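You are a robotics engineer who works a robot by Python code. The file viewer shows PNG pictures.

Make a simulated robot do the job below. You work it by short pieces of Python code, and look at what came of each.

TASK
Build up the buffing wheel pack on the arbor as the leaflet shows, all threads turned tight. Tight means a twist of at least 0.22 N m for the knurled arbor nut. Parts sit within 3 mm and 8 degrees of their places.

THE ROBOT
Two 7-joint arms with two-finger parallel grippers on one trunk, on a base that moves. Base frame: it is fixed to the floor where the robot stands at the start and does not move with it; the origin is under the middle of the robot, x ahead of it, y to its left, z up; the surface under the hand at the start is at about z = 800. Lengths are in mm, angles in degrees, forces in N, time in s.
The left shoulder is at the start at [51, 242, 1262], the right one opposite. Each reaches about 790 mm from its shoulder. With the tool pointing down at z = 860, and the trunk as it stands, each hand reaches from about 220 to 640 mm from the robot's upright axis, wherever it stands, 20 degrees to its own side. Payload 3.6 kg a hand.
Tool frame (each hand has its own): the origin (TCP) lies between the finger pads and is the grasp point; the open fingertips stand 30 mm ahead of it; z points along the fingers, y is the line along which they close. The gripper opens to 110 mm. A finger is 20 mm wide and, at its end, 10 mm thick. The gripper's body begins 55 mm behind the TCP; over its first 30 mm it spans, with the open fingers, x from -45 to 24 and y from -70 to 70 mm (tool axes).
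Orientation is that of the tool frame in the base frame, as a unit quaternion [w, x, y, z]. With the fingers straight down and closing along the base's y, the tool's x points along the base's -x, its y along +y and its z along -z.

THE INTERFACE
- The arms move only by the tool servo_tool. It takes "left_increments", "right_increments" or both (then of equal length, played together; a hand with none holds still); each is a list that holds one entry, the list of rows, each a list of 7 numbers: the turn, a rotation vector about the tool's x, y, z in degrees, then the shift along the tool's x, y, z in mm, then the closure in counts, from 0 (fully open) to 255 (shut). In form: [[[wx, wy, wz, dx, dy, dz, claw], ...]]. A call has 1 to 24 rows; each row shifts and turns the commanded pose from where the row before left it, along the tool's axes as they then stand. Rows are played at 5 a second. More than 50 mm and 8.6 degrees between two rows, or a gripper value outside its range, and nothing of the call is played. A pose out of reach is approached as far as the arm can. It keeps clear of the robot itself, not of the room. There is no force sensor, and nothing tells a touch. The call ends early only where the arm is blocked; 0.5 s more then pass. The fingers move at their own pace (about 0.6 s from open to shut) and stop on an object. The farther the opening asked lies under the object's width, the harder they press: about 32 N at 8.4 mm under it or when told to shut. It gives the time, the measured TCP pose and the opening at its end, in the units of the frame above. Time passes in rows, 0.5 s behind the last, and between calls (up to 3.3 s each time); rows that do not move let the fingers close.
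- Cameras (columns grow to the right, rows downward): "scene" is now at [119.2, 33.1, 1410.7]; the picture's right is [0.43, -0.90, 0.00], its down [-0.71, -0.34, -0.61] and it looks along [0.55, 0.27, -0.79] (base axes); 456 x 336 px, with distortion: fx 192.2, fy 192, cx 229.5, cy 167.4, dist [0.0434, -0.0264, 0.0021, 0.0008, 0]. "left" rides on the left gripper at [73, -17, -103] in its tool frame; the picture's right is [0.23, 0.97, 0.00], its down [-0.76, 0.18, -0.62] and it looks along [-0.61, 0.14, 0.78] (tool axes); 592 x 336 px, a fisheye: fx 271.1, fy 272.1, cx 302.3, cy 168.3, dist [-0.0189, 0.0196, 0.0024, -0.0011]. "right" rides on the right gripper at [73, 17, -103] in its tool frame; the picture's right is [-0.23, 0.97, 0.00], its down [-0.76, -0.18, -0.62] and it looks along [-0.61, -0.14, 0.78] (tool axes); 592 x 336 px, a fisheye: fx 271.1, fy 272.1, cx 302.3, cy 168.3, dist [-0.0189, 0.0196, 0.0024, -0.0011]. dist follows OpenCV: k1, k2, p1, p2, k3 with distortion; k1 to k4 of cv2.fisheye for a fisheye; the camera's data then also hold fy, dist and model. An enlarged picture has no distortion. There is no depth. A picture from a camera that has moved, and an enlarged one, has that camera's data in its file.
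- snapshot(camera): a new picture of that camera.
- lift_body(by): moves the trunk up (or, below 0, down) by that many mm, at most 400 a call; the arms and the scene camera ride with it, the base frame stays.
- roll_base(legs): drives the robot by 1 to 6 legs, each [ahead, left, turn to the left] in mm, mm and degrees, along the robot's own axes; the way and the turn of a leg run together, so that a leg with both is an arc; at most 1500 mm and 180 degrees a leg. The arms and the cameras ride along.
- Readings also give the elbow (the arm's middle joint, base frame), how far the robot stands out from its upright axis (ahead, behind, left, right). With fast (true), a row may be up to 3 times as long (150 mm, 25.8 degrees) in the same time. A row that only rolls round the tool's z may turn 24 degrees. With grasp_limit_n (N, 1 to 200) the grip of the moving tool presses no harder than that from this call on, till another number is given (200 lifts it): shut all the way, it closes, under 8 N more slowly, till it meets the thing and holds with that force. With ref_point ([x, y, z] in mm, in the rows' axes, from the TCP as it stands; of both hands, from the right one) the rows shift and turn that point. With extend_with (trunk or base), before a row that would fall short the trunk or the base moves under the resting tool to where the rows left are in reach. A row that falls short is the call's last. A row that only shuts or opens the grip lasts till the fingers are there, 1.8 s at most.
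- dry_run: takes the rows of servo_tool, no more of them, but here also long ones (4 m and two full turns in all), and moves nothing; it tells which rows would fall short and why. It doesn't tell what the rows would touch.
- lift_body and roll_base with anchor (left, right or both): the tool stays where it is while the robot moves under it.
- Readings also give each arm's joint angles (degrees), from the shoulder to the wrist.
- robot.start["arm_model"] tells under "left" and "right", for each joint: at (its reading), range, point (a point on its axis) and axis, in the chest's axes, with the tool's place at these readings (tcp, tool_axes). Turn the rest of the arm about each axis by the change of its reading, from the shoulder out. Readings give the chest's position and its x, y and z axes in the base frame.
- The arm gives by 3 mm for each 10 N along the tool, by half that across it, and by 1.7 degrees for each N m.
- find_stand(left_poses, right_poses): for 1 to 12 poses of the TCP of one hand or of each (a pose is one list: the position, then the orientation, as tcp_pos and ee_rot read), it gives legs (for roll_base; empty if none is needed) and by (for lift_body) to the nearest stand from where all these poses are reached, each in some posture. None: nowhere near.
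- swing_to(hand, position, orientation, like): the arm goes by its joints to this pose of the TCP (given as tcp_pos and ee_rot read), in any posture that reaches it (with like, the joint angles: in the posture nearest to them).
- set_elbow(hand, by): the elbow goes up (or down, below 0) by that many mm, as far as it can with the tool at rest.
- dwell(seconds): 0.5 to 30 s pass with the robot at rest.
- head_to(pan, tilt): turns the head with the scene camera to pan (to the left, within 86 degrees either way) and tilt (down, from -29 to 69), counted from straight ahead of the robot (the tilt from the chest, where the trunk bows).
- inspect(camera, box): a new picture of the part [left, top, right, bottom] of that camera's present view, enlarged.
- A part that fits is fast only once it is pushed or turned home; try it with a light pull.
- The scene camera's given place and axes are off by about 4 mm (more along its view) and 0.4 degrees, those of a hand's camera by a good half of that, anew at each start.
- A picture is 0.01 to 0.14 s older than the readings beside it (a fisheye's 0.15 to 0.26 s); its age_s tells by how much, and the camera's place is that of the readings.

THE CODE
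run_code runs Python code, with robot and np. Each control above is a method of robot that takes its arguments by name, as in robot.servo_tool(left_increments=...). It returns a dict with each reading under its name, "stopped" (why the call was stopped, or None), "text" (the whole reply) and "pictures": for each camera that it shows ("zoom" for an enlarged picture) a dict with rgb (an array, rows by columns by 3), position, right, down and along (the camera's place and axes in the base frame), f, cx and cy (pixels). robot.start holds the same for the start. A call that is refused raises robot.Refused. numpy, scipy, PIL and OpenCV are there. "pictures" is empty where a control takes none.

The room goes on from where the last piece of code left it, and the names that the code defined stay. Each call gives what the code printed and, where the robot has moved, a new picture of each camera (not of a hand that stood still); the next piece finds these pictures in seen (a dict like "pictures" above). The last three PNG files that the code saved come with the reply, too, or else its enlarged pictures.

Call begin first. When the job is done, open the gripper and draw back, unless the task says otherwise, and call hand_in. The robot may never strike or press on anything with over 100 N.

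Request:
begin()

```text
The code runs in /workdir/runs/start0.
clock: 0.0
left_tcp_pos: [282.2, 392.7, 1260.2]
left_ee_rot: [0.0, 0.0, 1.0, 0.0]
left_width: 109.9
left_joint angles: [25.7, 134.4, -7.6, 124.0, 163.9, -97.6, 48.8]
left_elbow: [0.9, 467.3, 1472.4]
right_tcp_pos: [348.8, 13.6, 1284.8]
right_ee_rot: [-0.001, 0.0, 1.0, 0.0]
right_width: 110.1
right_joint angles: [134.6, 10.5, -94.4, 95.8, -86.0, 108.9, -131.3]
right_elbow: [294.7, -269.9, 1458.4]
trunk travel left (down, up): [-377.0, 386.0]
robot x, y, heading: [-0.8, -1.3, -0.1]
stands out: [408.0, 277.0, 543.0, 323.0]
chest position: [31.4, 0.4, 1263.8]
chest axes: [[0.9962, 0.0, -0.0875], [0.0, 1.0, -0.0002], [0.0875, 0.0002, 0.9962]]
head pan, tilt: [25.7, 52.2]
at 0 s; pictures: scene, right, left
```

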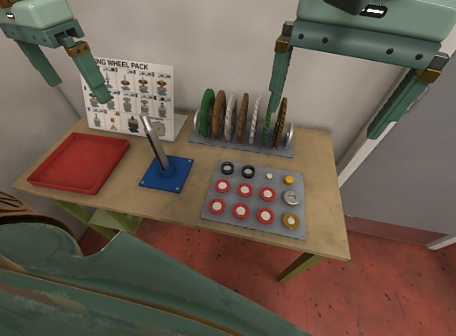

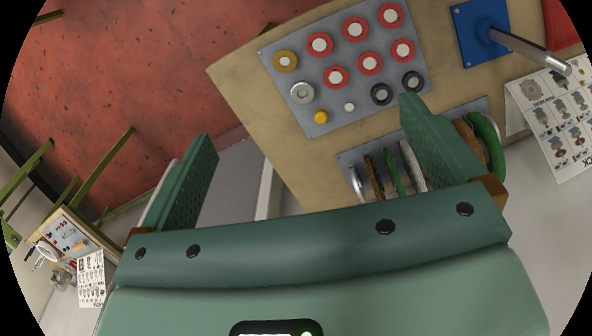

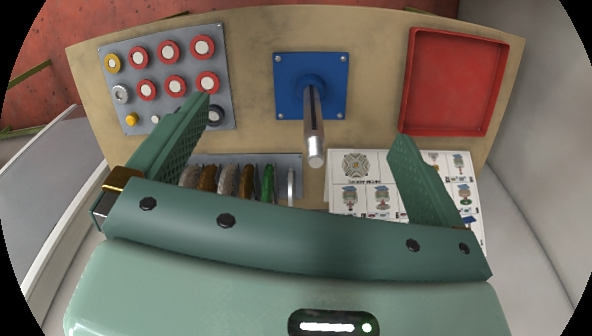

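```python
import numpy as np, cv2
from PIL import Image
print(robot.start.keys())
print(robot.start['arm_model'])
for k,v in robot.start['pictures'].items():
    print(k,{a:b for a,b in v.items() if a!='rgb'})
r=robot.inspect(camera='scene',box=[75,50,185,145])
Image.fromarray(r['pictures']['zoom']['rgb']).save('a.png')
print({a:b for a,b in r['pictures']['zoom'].items() if a!='rgb'}, r['pictures']['zoom']['rgb'].shape)
r=robot.inspect(camera='scene',box=[185,80,305,165])
Image.fromarray(r['pictures']['zoom']['rgb']).save('b.png')
r=robot.inspect(camera='scene',box=[190,150,320,245])
Image.fromarray(r['pictures']['zoom']['rgb']).save('c.png')
print(r['text'])
```

```text
dict_keys(['stopped', 'text', 'clock', 'left_tcp_pos', 'left_ee_rot', 'left_width', 'left_joint angles', 'left_elbow', 'right_tcp_pos', 'right_ee_rot', 'right_width', 'right_joint angles', 'right_elbow', 'trunk travel left (down, up)', 'robot x, y, heading', 'stands out', 'chest position', 'chest axes', 'head pan, tilt', 'pictures', 'arm_model'])
{'left': {'at': [25.66, 134.41, -7.56, 124.01, 163.86, -97.64, 48.84], 'range': [[-66.0, 170.0], [-23.0, 147.0], [-147.0, 147.0], [2.0, 144.0], [-164.0, 164.0], [-164.0, 164.0], [-172.0, 172.0]], 'point': [[19.5, 173.5, 0.3], [19.5, 241.5, 0.3], [-8.8, 308.3, 59.3], [-47.8, 467.0, 207.1], [47.1, 456.0, 221.8], [231.9, 392.7, 208.7], [236.8, 392.8, 154.0]], 'axis': [[0.0, -1.0, -0.0002], [0.9012, -0.0001, 0.4334], [0.3033, -0.7142, -0.6308], [0.1883, 0.6938, -0.6951], [-0.944, 0.3232, 0.0669], [-0.694, -0.5703, 0.4394], [-0.0892, -0.0011, 0.996]], 'slides': [False, False, False, False, False, False, False], 'tcp': [248.9, 392.9, 19.5], 'tool_axes': [[-0.996, 0.0002, -0.0892], [0.0001, 1.0, 0.0011], [0.0892, 0.0011, -0.996]]}, 'right': {'at': [134.56, 10.49, -94.38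, 95.8, -85.97, 108.9, -131.32], 'range': [[-66.0, 170.0], [-23.0, 147.0], [-147.0, 147.0], [2.0, 144.0], [-164.0, 164.0], [-164.0, 164.0], [-172.0, 172.0]], 'point': [[19.6, -173.9, 0.2], [19.6, -241.9, 0.2], [85.1, -259.0, 64.8], [243.4, -270.2, 217.6], [274.5, -181.0, 238.1], [296.3, 13.7, 238.7], [301.0, 13.7, 183.9]], 'axis': [[0.0, -1.0, -0.0002], [0.7019, 0.0001, -0.7123], [0.7004, -0.1821, 0.6901], [-0.6899, 0.0749, 0.72], [0.111, 0.9938, 0.003], [-0.6043, 0.5725, -0.5541], [0.0865, 0.0007, -0.9963]], 'slides': [False, False, False, False, False, False, False], 'tcp': [312.7, 13.8, 49.4], 'tool_axes': [[-0.9963, 0.0006, -0.0865], [0.0006, 1.0, 0.0007], [0.0865, 0.0007, -0.9963]]}}
scene {'position': array([ 119.2,   33.1, 1410.7]), 'right': array([ 0.4334, -0.9012,  0.    ]), 'down': array([-0.7121, -0.3425, -0.6129]), 'along': array([ 0.5524,  0.2656, -0.7901]), 'f': 192.2, 'cx': 229.5, 'cy': 167.4, 'fy': 192.0, 'dist': array([ 0.0434, -0.0264,  0.0021,  0.0008,  0.    ]), 'model': 'radial', 'age_s': 0.083}
right {'position': array([ 275.9,   31.3, 1388.8]), 'right': array([ 2.273e-01,  9.738e-01, -1.000e-04]), 'down': array([ 0.7626, -0.178 ,  0.6219]), 'along': array([ 0.6055, -0.1415, -0.7831]), 'f': 271.1, 'cx': 302.3, 'cy': 168.3, 'fy': 272.1, 'dist': array([-0.0189,  0.0196,  0.0024, -0.0011]), 'model': 'fisheye', 'age_s': 0.169}
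left {'position': array([ 207.8,  376. , 1365.3]), 'right': array([-2.273e-01,  9.738e-01, -5.000e-04]), 'down': array([0.7612, 0.178 , 0.6237]), 'along': array([ 0.6074,  0.1414, -0.7817]), 'f': 271.1, 'cx': 302.3, 'cy': 168.3, 'fy': 272.1, 'dist': array([-0.0189,  0.0196,  0.0024, -0.0011]), 'model': 'fisheye', 'age_s': 0.215}
{'position': array([ 119.2,   33.1, 1410.7]), 'right': array([ 0.4334, -0.9012,  0.    ]), 'down': array([-0.7121, -0.3425, -0.6129]), 'along': array([ 0.5524,  0.2656, -0.7901]), 'f': 682.0, 'cx': 577.0, 'cy': 413.3, 'age_s': 0.083} (334, 456, 3)
3.53 times; it has an f, cx and cy of its own
at 0 s; pictures: a.png, b.png, c.png
```

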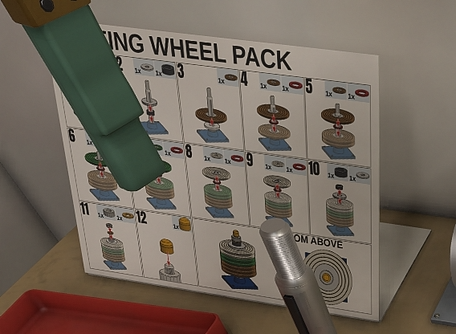

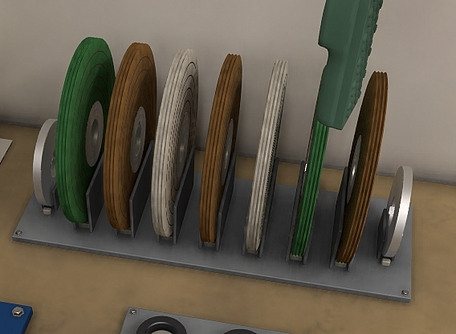

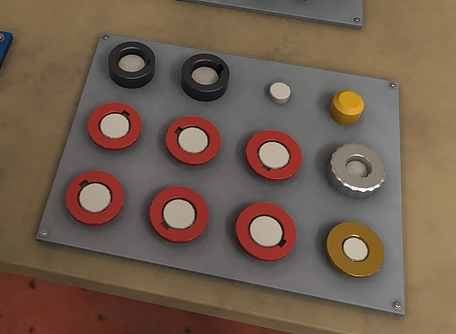

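```python
from scipy.spatial.transform import Rotation as Rot
import time
def q2R(q): return Rot.from_quat([q[1],q[2],q[3],q[0]]).as_matrix()
def R2q(R):
    q=Rot.from_matrix(R).as_quat(); return [float(q[3]),float(q[0]),float(q[1]),float(q[2])]
S=dict(robot.start)
def upd(r):
    for k,v in r.items():
        if k not in('pictures','text'): S[k]=v
    return r
def pose(h): return np.array(S[h+'_tcp_pos'],float), q2R(S[h+'_ee_rot'])
def ray(cam,u,v):
    if 'dist' in cam and cam.get('model')=='fisheye':
        K=np.array([[cam['f'],0,cam['cx']],[0,cam['fy'],cam['cy']],[0,0,1.]])
        xy=cv2.fisheye.undistortPoints(np.array([[[u,v]]],float),K,np.array(cam['dist'],float))[0,0]
    elif 'dist' in cam:
        K=np.array([[cam['f'],0,cam['cx']],[0,cam['fy'],cam['cy']],[0,0,1.]])
        xy=cv2.undistortPoints(np.array([[[u,v]]],float),K,np.array(cam['dist'],float))[0,0]
    else:
        xy=np.array([(u-cam['cx'])/cam['f'],(v-cam['cy'])/cam.get('fy',cam['f'])])
    d=xy[0]*cam['right']+xy[1]*cam['down']+cam['along']
    return np.array(cam['position'],float), d/np.linalg.norm(d)
def onz(cam,u,v,z):
    p,d=ray(cam,u,v); return p+d*(z-p[2])/d[2]
def proj(cam,P):
    P=np.atleast_2d(np.array(P,float))-cam['position']
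    X=np.stack([P@cam['right'],P@cam['down'],P@cam['along']],1)
    if 'dist' in cam:
        K=np.array([[cam['f'],0,cam['cx']],[0,cam['fy'],cam['cy']],[0,0,1.]])
        if cam['model']=='fisheye':
            r=np.hypot(X[:,0],X[:,1]); th=np.arctan2(r,X[:,2]); k=cam['dist']
            td=th*(1+k[0]*th**2+k[1]*th**4+k[2]*th**6+k[3]*th**8)
            s=td/np.maximum(r,1e-9)
            return np.stack([cam['f']*X[:,0]*s+cam['cx'],cam['fy']*X[:,1]*s+cam['cy']],1)
        return cv2.projectPoints(X,np.zeros(3),np.zeros(3),K,np.array(cam['dist'],float))[0][:,0]
    return np.stack([cam['f']*X[:,0]/X[:,2]+cam['cx'],cam.get('fy',cam['f'])*X[:,1]/X[:,2]+cam['cy']],1)
def tri(rays):
    A=np.zeros((3,3));b=np.zeros(3)
    for p,d in rays:
        M=np.eye(3)-np.outer(d,d);A+=M;b+=M@p
    X=np.linalg.solve(A,b)
    return X,[float(np.linalg.norm(np.cross(X-p,d))) for p,d in rays]
def save(img,name,s=1):
    im=Image.fromarray(img)
    if s!=1: im=im.resize((int(im.width*s),int(im.height*s)),Image.BICUBIC)
    im.save(name)
def zoom(cam,box,name=None,s=2):
    r=robot.inspect(camera=cam,box=[int(b) for b in box]); z=r['pictures']['zoom']
    if name: save(z['rgb'],name,s)
    return z
np.set_printoptions(precision=2,suppress=True,linewidth=150)
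P0=robot.start['pictures']
# triangulate corners of blue plate & arbor tip
print('tip',tri([ray(P0['scene'],144,118),ray(P0['left'],316,161),ray(P0['right'],566,70)]))
print('blue',tri([ray(P0['scene'],191,161),ray(P0['left'],279,115),ray(P0['right'],468,65)]))
print('cap',tri([ray(P0['scene'],289,179),ray(P0['left'],131,120),ray(P0['right'],321,118)]))
print('brass',tri([ray(P0['scene'],291,220),ray(P0['left'],112,63),ray(P0['right'],285,61)]))
z=zoom('left',[320,140,490,240],'a.png')
z=zoom('left',[260,40,400,180],'b.png')
z=zoom('right',[490,55,592,190],'c.png')
```

```text
tip (array([ 419.02,  445.26, 1067.95]), [4.703715406690241, 2.5247906114922807, 2.8237177135463494])
blue (array([499.54, 389.11, 813.45]), [0.9613840709764709, 1.744251807712993, 2.429332196312977])
cap (array([573.86,   8.11, 826.34]), [2.0014785325625843, 1.0061338885622693, 2.0886984434698843])
brass (array([423.5 , -38.54, 822.29]), [2.353865282506962, 1.068369310913923, 2.375943380061896])
at 0 s; pictures: a.png, b.png, c.png
```

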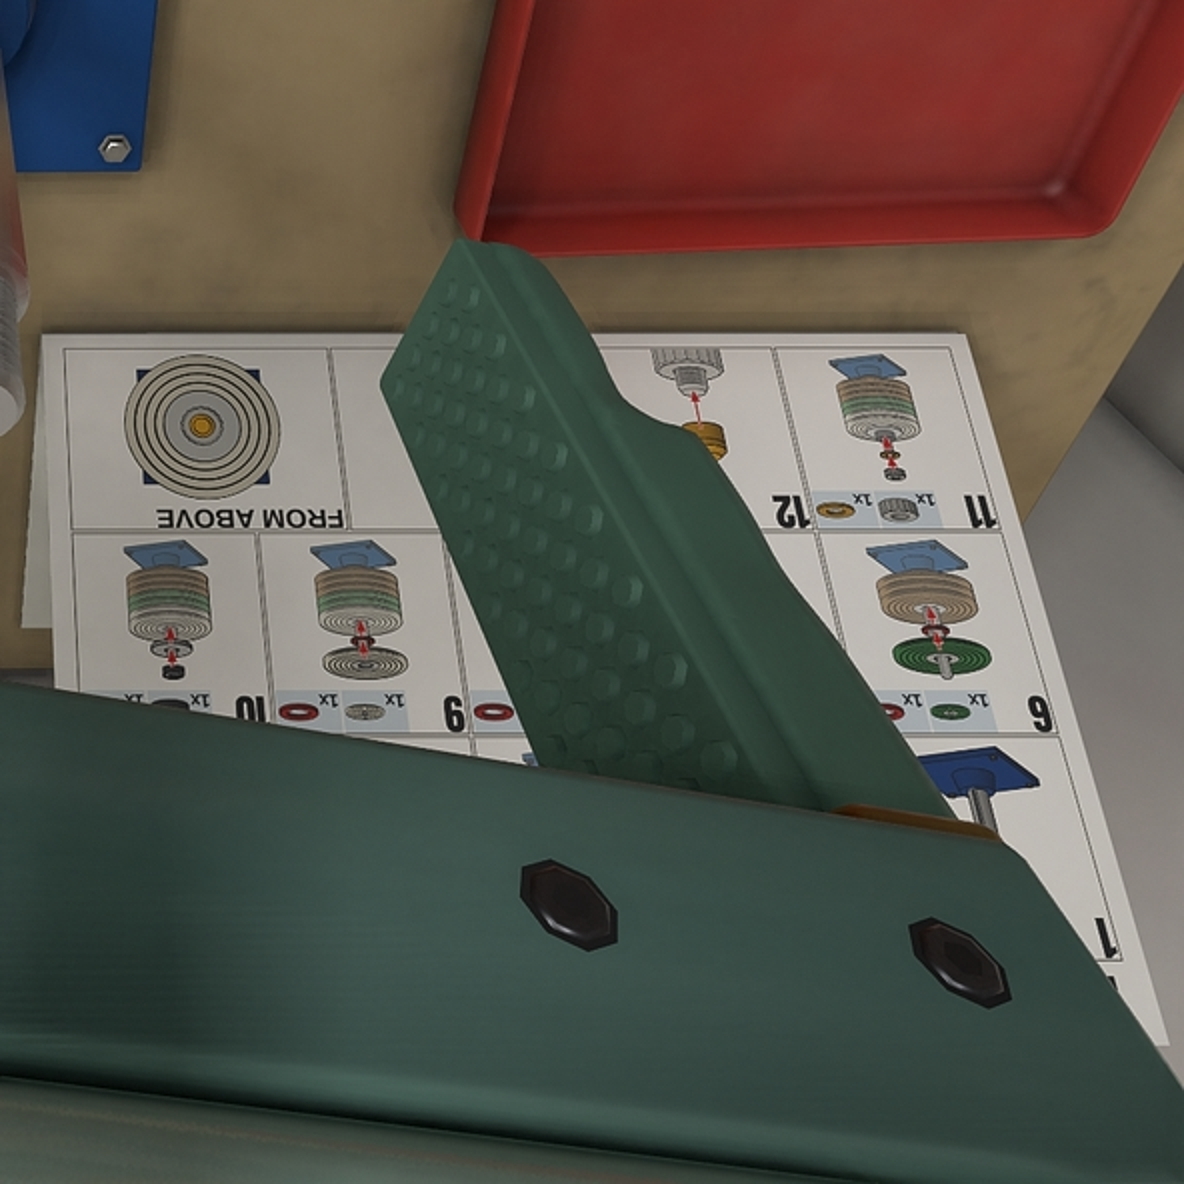

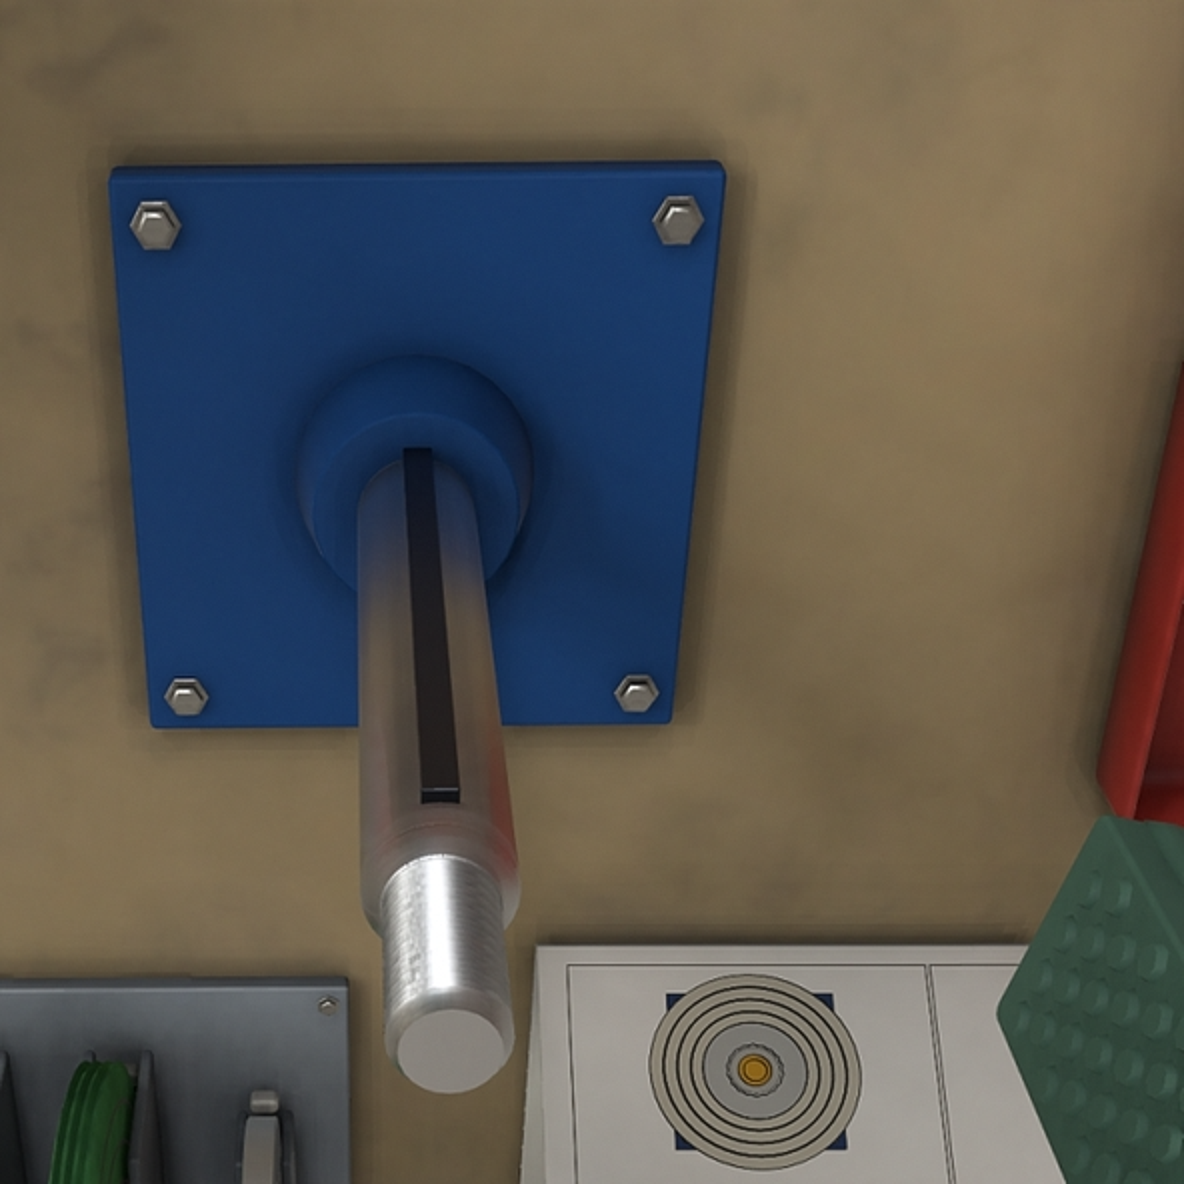

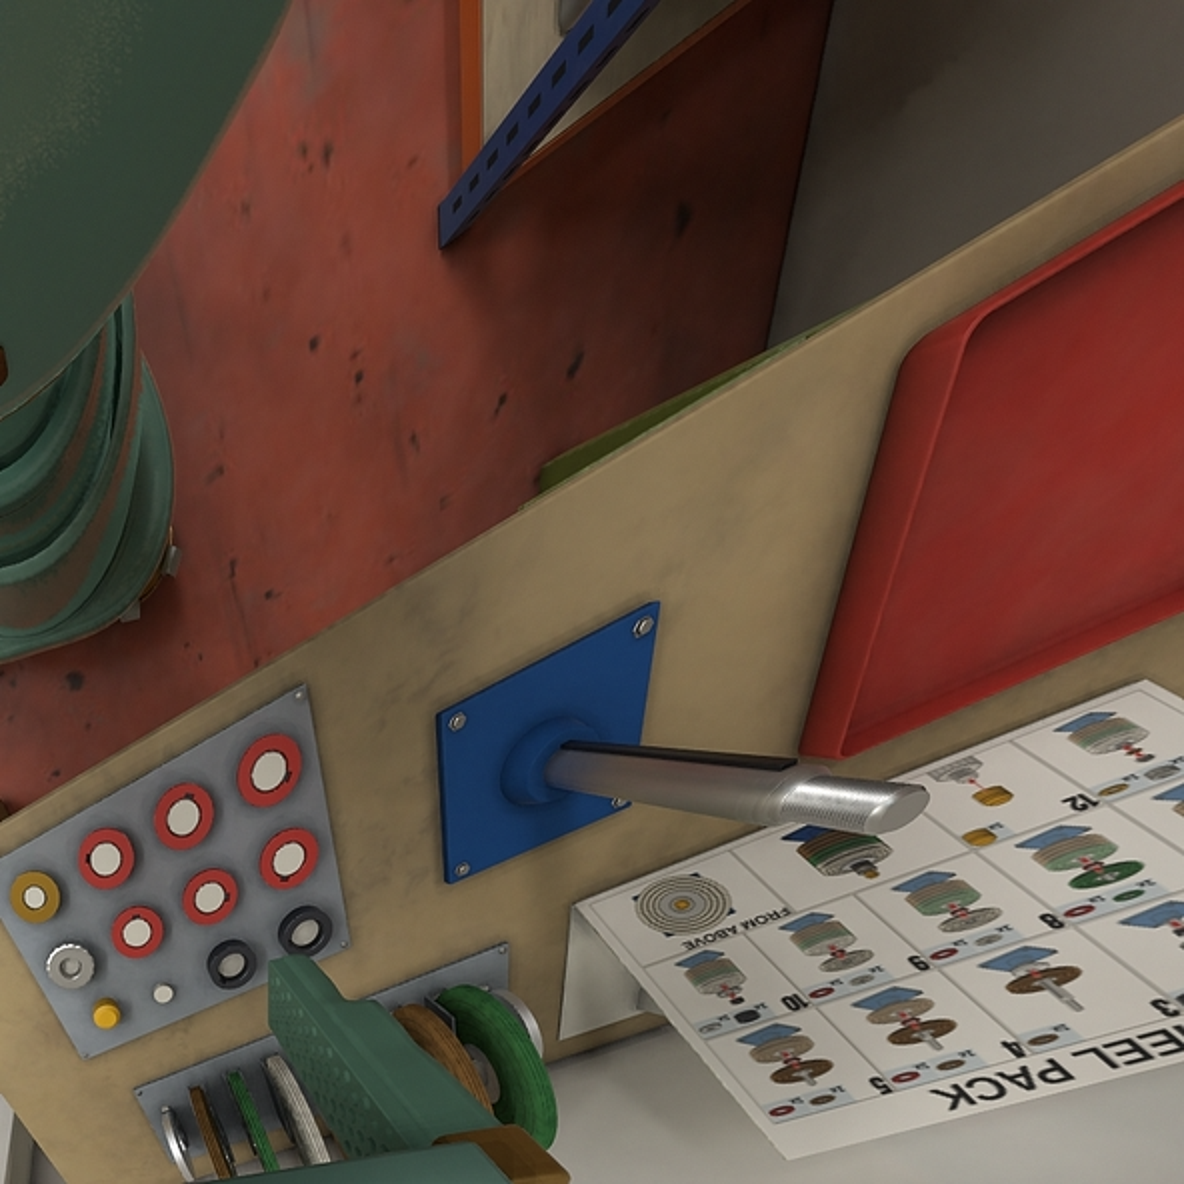

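```python
CL={'left':0,'right':0}
def Rx(a): return Rot.from_euler('x',a,degrees=True).as_matrix()
def Ry(a): return Rot.from_euler('y',a,degrees=True).as_matrix()
def Rz(a): return Rot.from_euler('z',a,degrees=True).as_matrix()
RD=np.diag([-1.,1,-1])
def mkrows(p0,R0,p1,R1,claw,step=40,astep=8,n=None):
    p1=np.array(p1,float)
    w=Rot.from_matrix(R0.T@R1).as_rotvec(degrees=True)
    if n is None: n=int(max(1,np.ceil(np.linalg.norm(p1-p0)/step-1e-6),np.ceil(np.linalg.norm(w)/astep-1e-6)))
    rows=[];R=R0.copy();dR=Rot.from_rotvec(w/n,degrees=True).as_matrix()
    for i in range(n):
        d=R.T@((p1-p0)/n); rows.append([float(x) for x in [*(w/n),*d]]+[float(claw)]); R=R@dR
    return rows
def play(h,rows,**kw):
    r=None
    for i in range(0,len(rows),24):
        r=upd(robot.servo_tool(**{h+'_increments':[rows[i:i+24]]},**kw))
        if r['stopped']: print('STOPPED',r['stopped']); break
    return r
def dry(h,p,R):
    p0,R0=pose(h)
    rows=mkrows(p0,R0,p,R,CL[h],step=60,astep=15)
    r=robot.dry_run(**{h+'_increments':[rows[:24]]}); return r['text']
def move(h,p=None,R=None,claw=None,step=40,astep=8,v=True,**kw):
    p0,R0=pose(h)
    if p is None:p=p0
    if R is None:R=R0
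    if claw is not None: CL[h]=claw
    r=play(h,mkrows(p0,R0,p,R,CL[h],step,astep),**kw)
    p1,R1=pose(h)
    if v: print(h,'at',p1,'err',p1-np.array(p),'ang',Rot.from_matrix(R1@R.T).as_rotvec(degrees=True),'w',S[h+'_width'],'t',S['clock'])
    return r
Rt=Ry(-25)@RD
print(Rt)
print(dry('left',[330,520,1240],Rt))
```

```text
[[-0.91  0.    0.42]
 [ 0.    1.    0.  ]
 [-0.42  0.   -0.91]]
every row is in reach
at 0 s; pictures: scene
```

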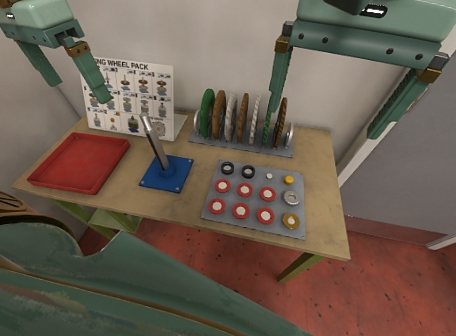

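```python
r=move('left',[350,520,1230],Ry(-32)@RD)
print(r['text'])
print(r['pictures'].keys())
```

```text
left at [ 350.6  518.  1232.6] err [ 0.6 -2.   2.6] ang [0.22 0.06 0.06] w 109.9 t 1.4
clock: 1.4
left_tcp_pos: [350.6, 518.0, 1232.6]
left_ee_rot: [0.275, 0.0, 0.961, 0.002]
left_width: 109.9
left_joint angles: [58.2, 117.8, -41.7, 117.0, 127.6, -74.9, 29.0]
left_elbow: [-39.8, 526.7, 1355.5]
right_tcp_pos: [349.1, 14.1, 1285.6]
right_ee_rot: [-0.001, 0.001, 1.0, 0.0]
right_width: 110.1
right_joint angles: [134.6, 10.5, -94.4, 95.8, -86.0, 108.9, -131.4]
right_elbow: [294.7, -269.9, 1458.4]
left joints allow a turn about the tool's z of: [210.0, -190.0]
trunk travel left (down, up): [-377.0, 386.0]
robot x, y, heading: [-0.8, -1.3, -0.1]
stands out: [408.0, 277.0, 598.0, 324.0]
chest position: [31.1, -0.6, 1263.9]
chest axes: [[0.9962, -0.0001, -0.0874], [0.0001, 1.0, 0.0003], [0.0874, -0.0003, 0.9962]]
head pan, tilt: [25.7, 52.2]
dict_keys([])
at 1 s; pictures: scene, left
```

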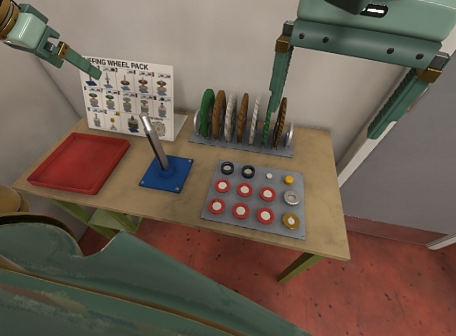

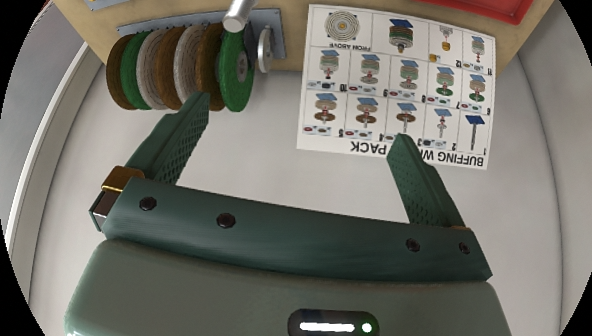

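```python
z=zoom('left',[395,70,495,170]); save(np.ascontiguousarray(z['rgb'][::-1,::-1]),'a.png',2)
z=zoom('left',[298,55,398,155]); save(np.ascontiguousarray(z['rgb'][::-1,::-1]),'b.png',2)
z=zoom('left',[385,10,485,100]); save(np.ascontiguousarray(z['rgb'][::-1,::-1]),'c.png',2)
```

```text
at 1 s; pictures: a.png, b.png, c.png
```

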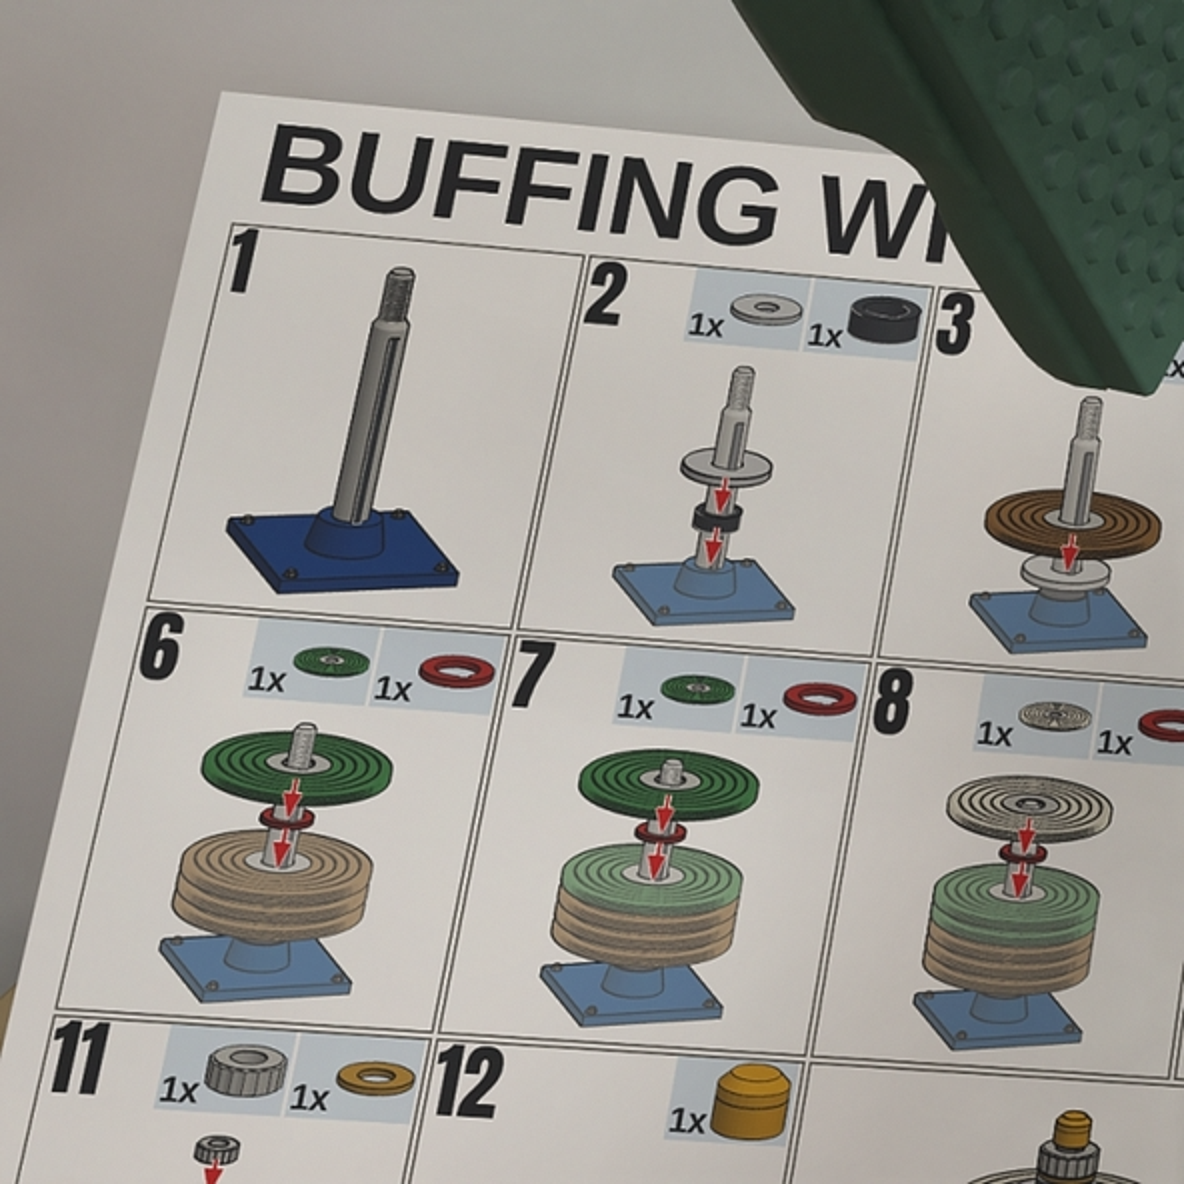

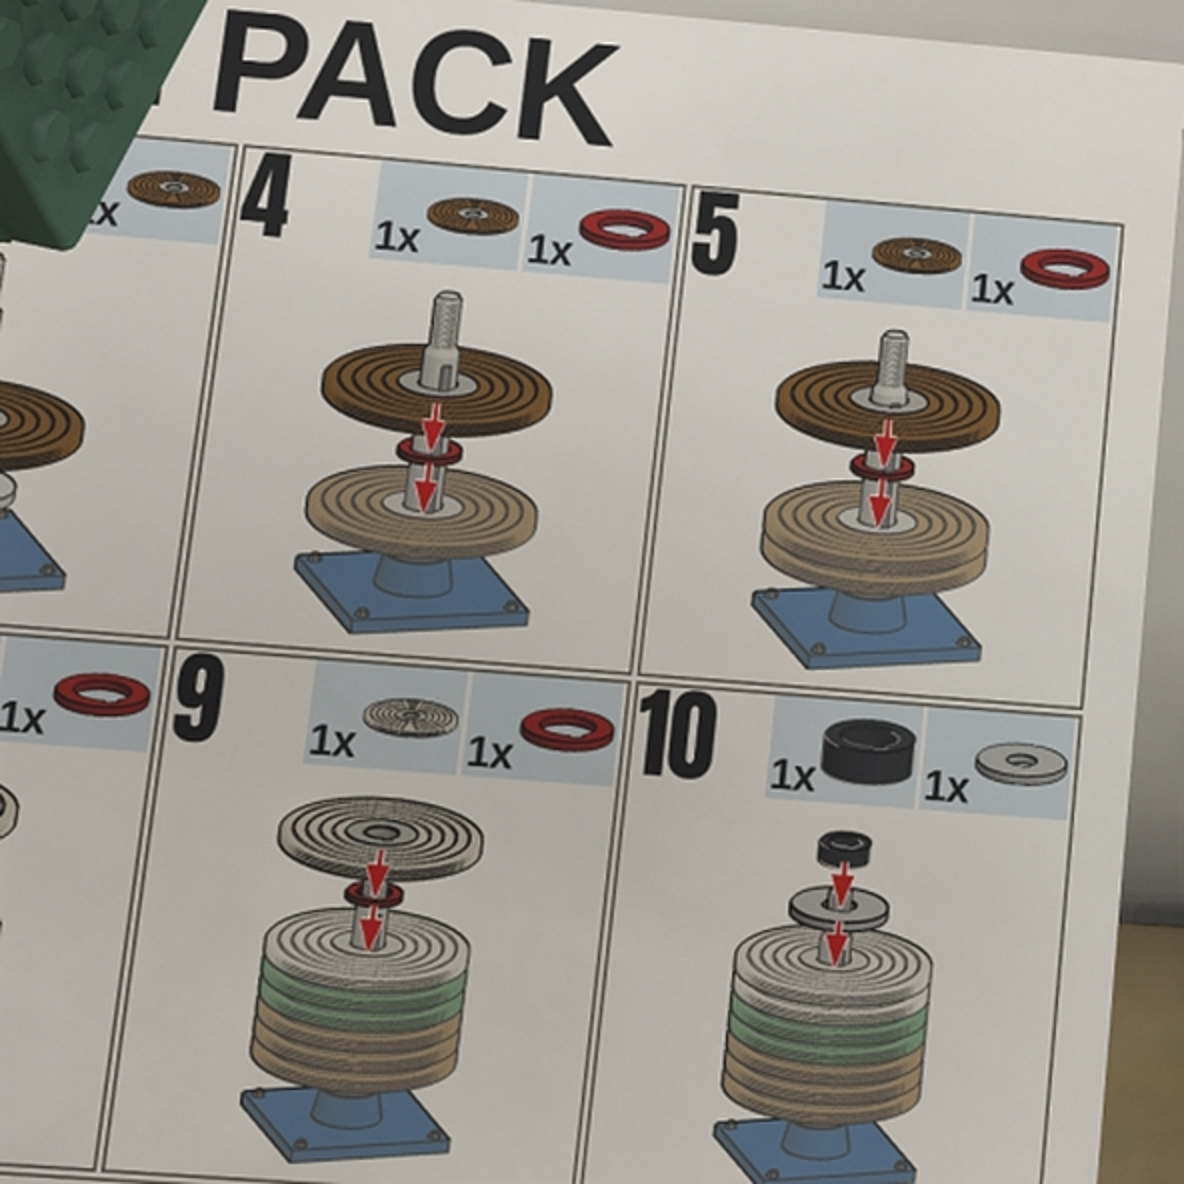

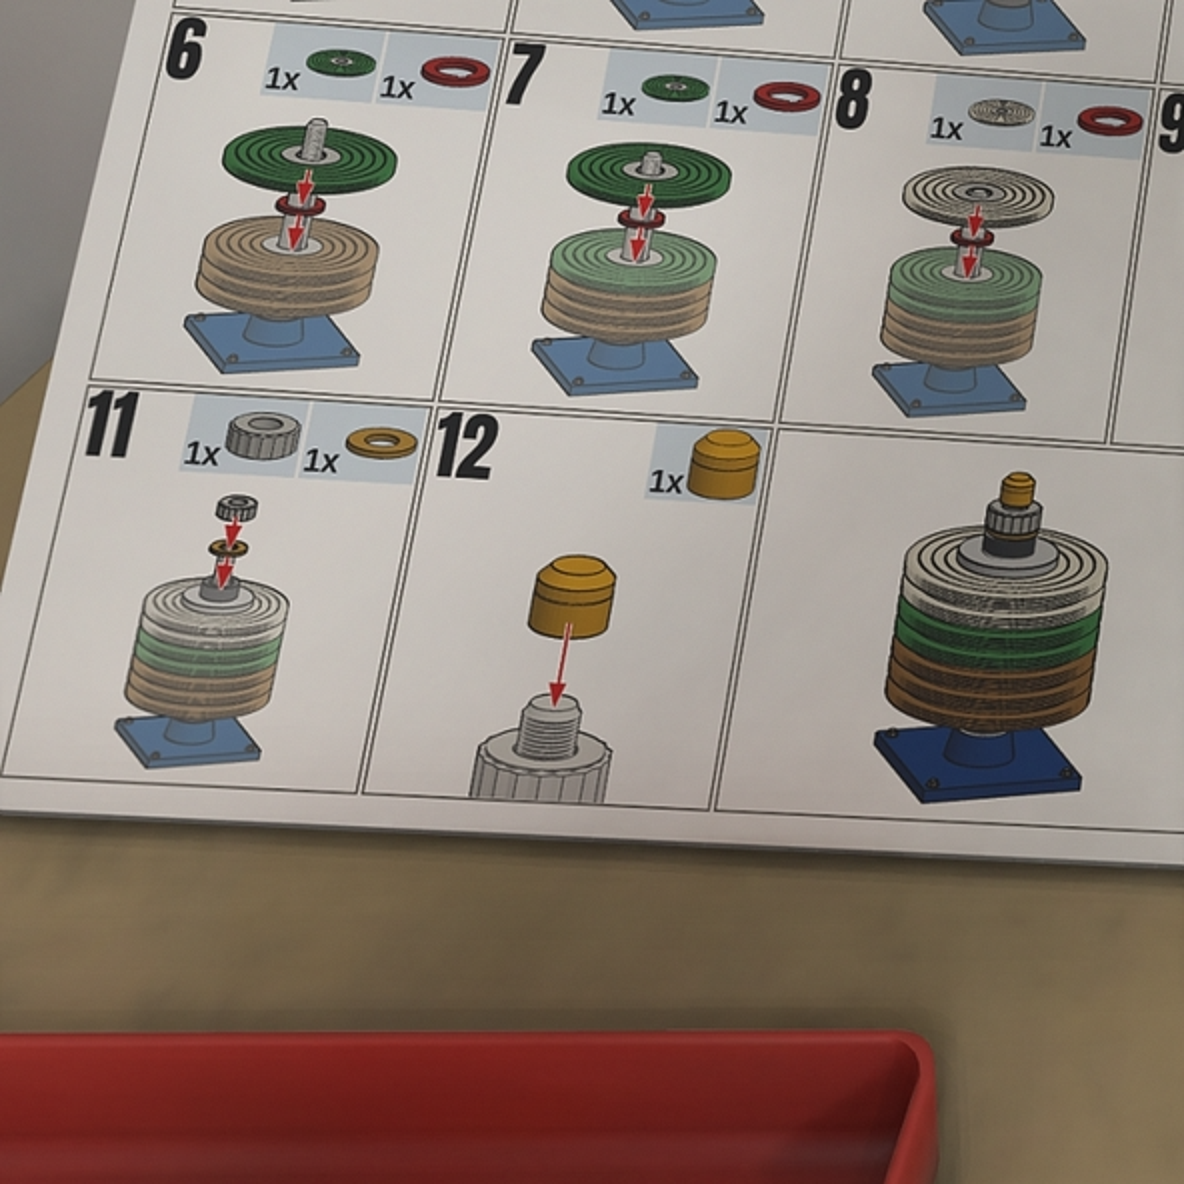

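```python
PL1=robot.snapshot(camera='left')['pictures']['left']
ims=[];HP=[]
for pan,tilt in [(80,35),(80,65),(-60,45),(0,55)]:
    r=upd(robot.head_to(pan=pan,tilt=tilt))
    c=robot.snapshot(camera='scene')['pictures']['scene'];HP.append(c);ims.append(c['rgb'])
save(np.vstack([np.hstack(ims[:2]),np.hstack(ims[2:])]),'a.png',1.5)
upd(robot.head_to(pan=25,tilt=52))
print(S['clock'])
```

```text
10.1
at 10 s; pictures: scene, a.png
```

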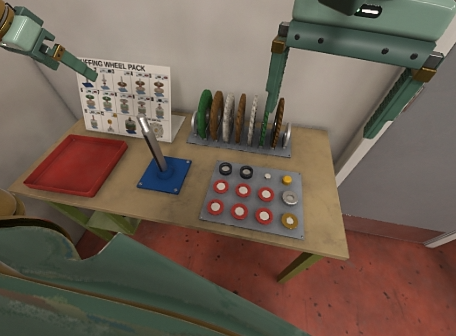

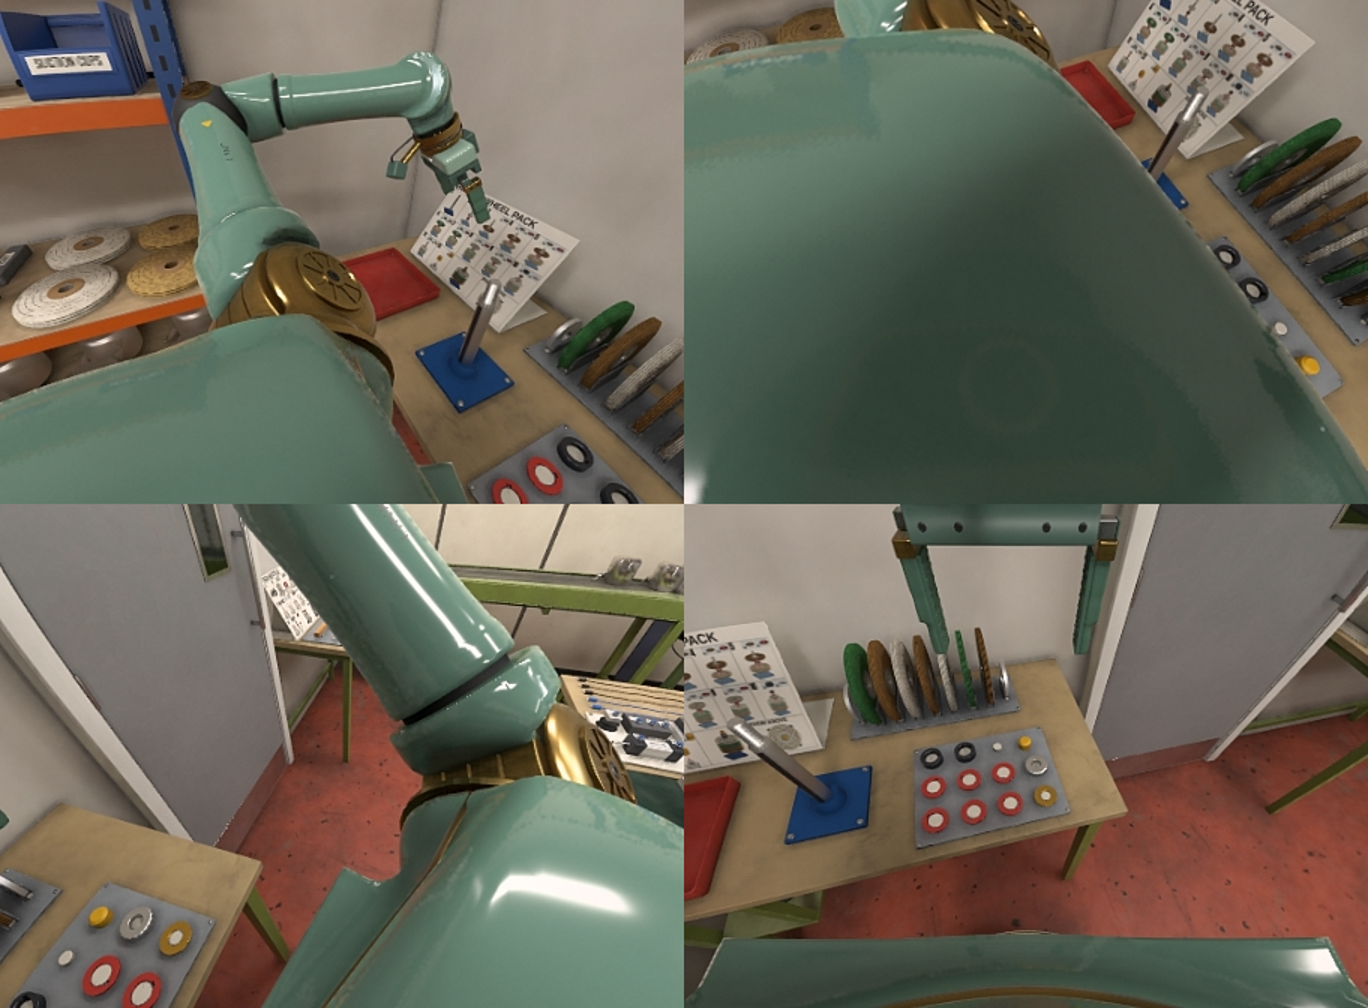

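```python
c=P0['scene']
for n,(u,v) in dict(FR=(351,260),BR=(331,130),FL=(11,190),BL=(82,118)).items(): print(n,onz(c,u,v,800))
for n,(u,v) in dict(plFL=(201,218),plFR=(305,238),plBR=(304,172),plBL=(218,160),rkFL=(188,141),rkFR=(293,157),lfL=(87,128),lfR=(174,142)).items(): print(n,onz(c,u,v,805))
print('shelf upright foot',onz(P0['right'],0,0,0))
c=z  # unused
print('shelf post',tri([ray(HP[0],120,110),ray(HP[0],120,110)][:1]+[ray(P0['right'],560,5)]))
print(HP[0]['position'],[onz(HP[0],u,v,zz) for u,v,zz in [(272,155,800),(130,200,800),(2,235,800)]])
```

```text
FR [ 393.61 -223.97  800.  ]
BR [952.46 -93.05 800.  ]
FL [107.55 914.48 800.  ]
BL [ 510.25 1030.23  800.  ]
plFL [311.41 229.89 805.  ]
plFR [395.75 -91.42 805.  ]
plBR [648.12 -34.19 805.  ]
plBL [556.93 296.04 805.  ]
rkFL [596.97 468.09 805.  ]
rkFR [706.1   23.42 805.  ]
lfL [465.41 938.44 805.  ]
lfR [564.77 520.26 805.  ]
shelf upright foot [ -629.91 -1974.33     0.  ]
shelf post (array([ 220.35, -232.71, 1567.8 ]), [46.286700603092534, 46.28670060309245])
[  66.3   88.1 1435.6] [array([ 511.77, 1070.55,  800.  ]), array([-273.71,  804.24,  800.  ]), array([-715.1 ,  691.56,  800.  ])]
at 10 s; pictures: none, as the robot has not moved
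```

```python
z=zoom('right',[490,55,592,190])
print('shelf foot',onz(z,221,123,0), 'wall/floor',onz(z,385,172,0),onz(z,415,5,0))
z=zoom('left',[200,15,290,105],'a.png')
z=zoom('right',[330,115,450,215],'b.png')
z=zoom('right',[265,0,440,140],'c.png')
```

```text
shelf foot [-110.51  682.67    0.  ] wall/floor [  97.63 1200.76    0.  ] [-174.96 1128.6     0.  ]
at 10 s; pictures: a.png, b.png, c.png
```

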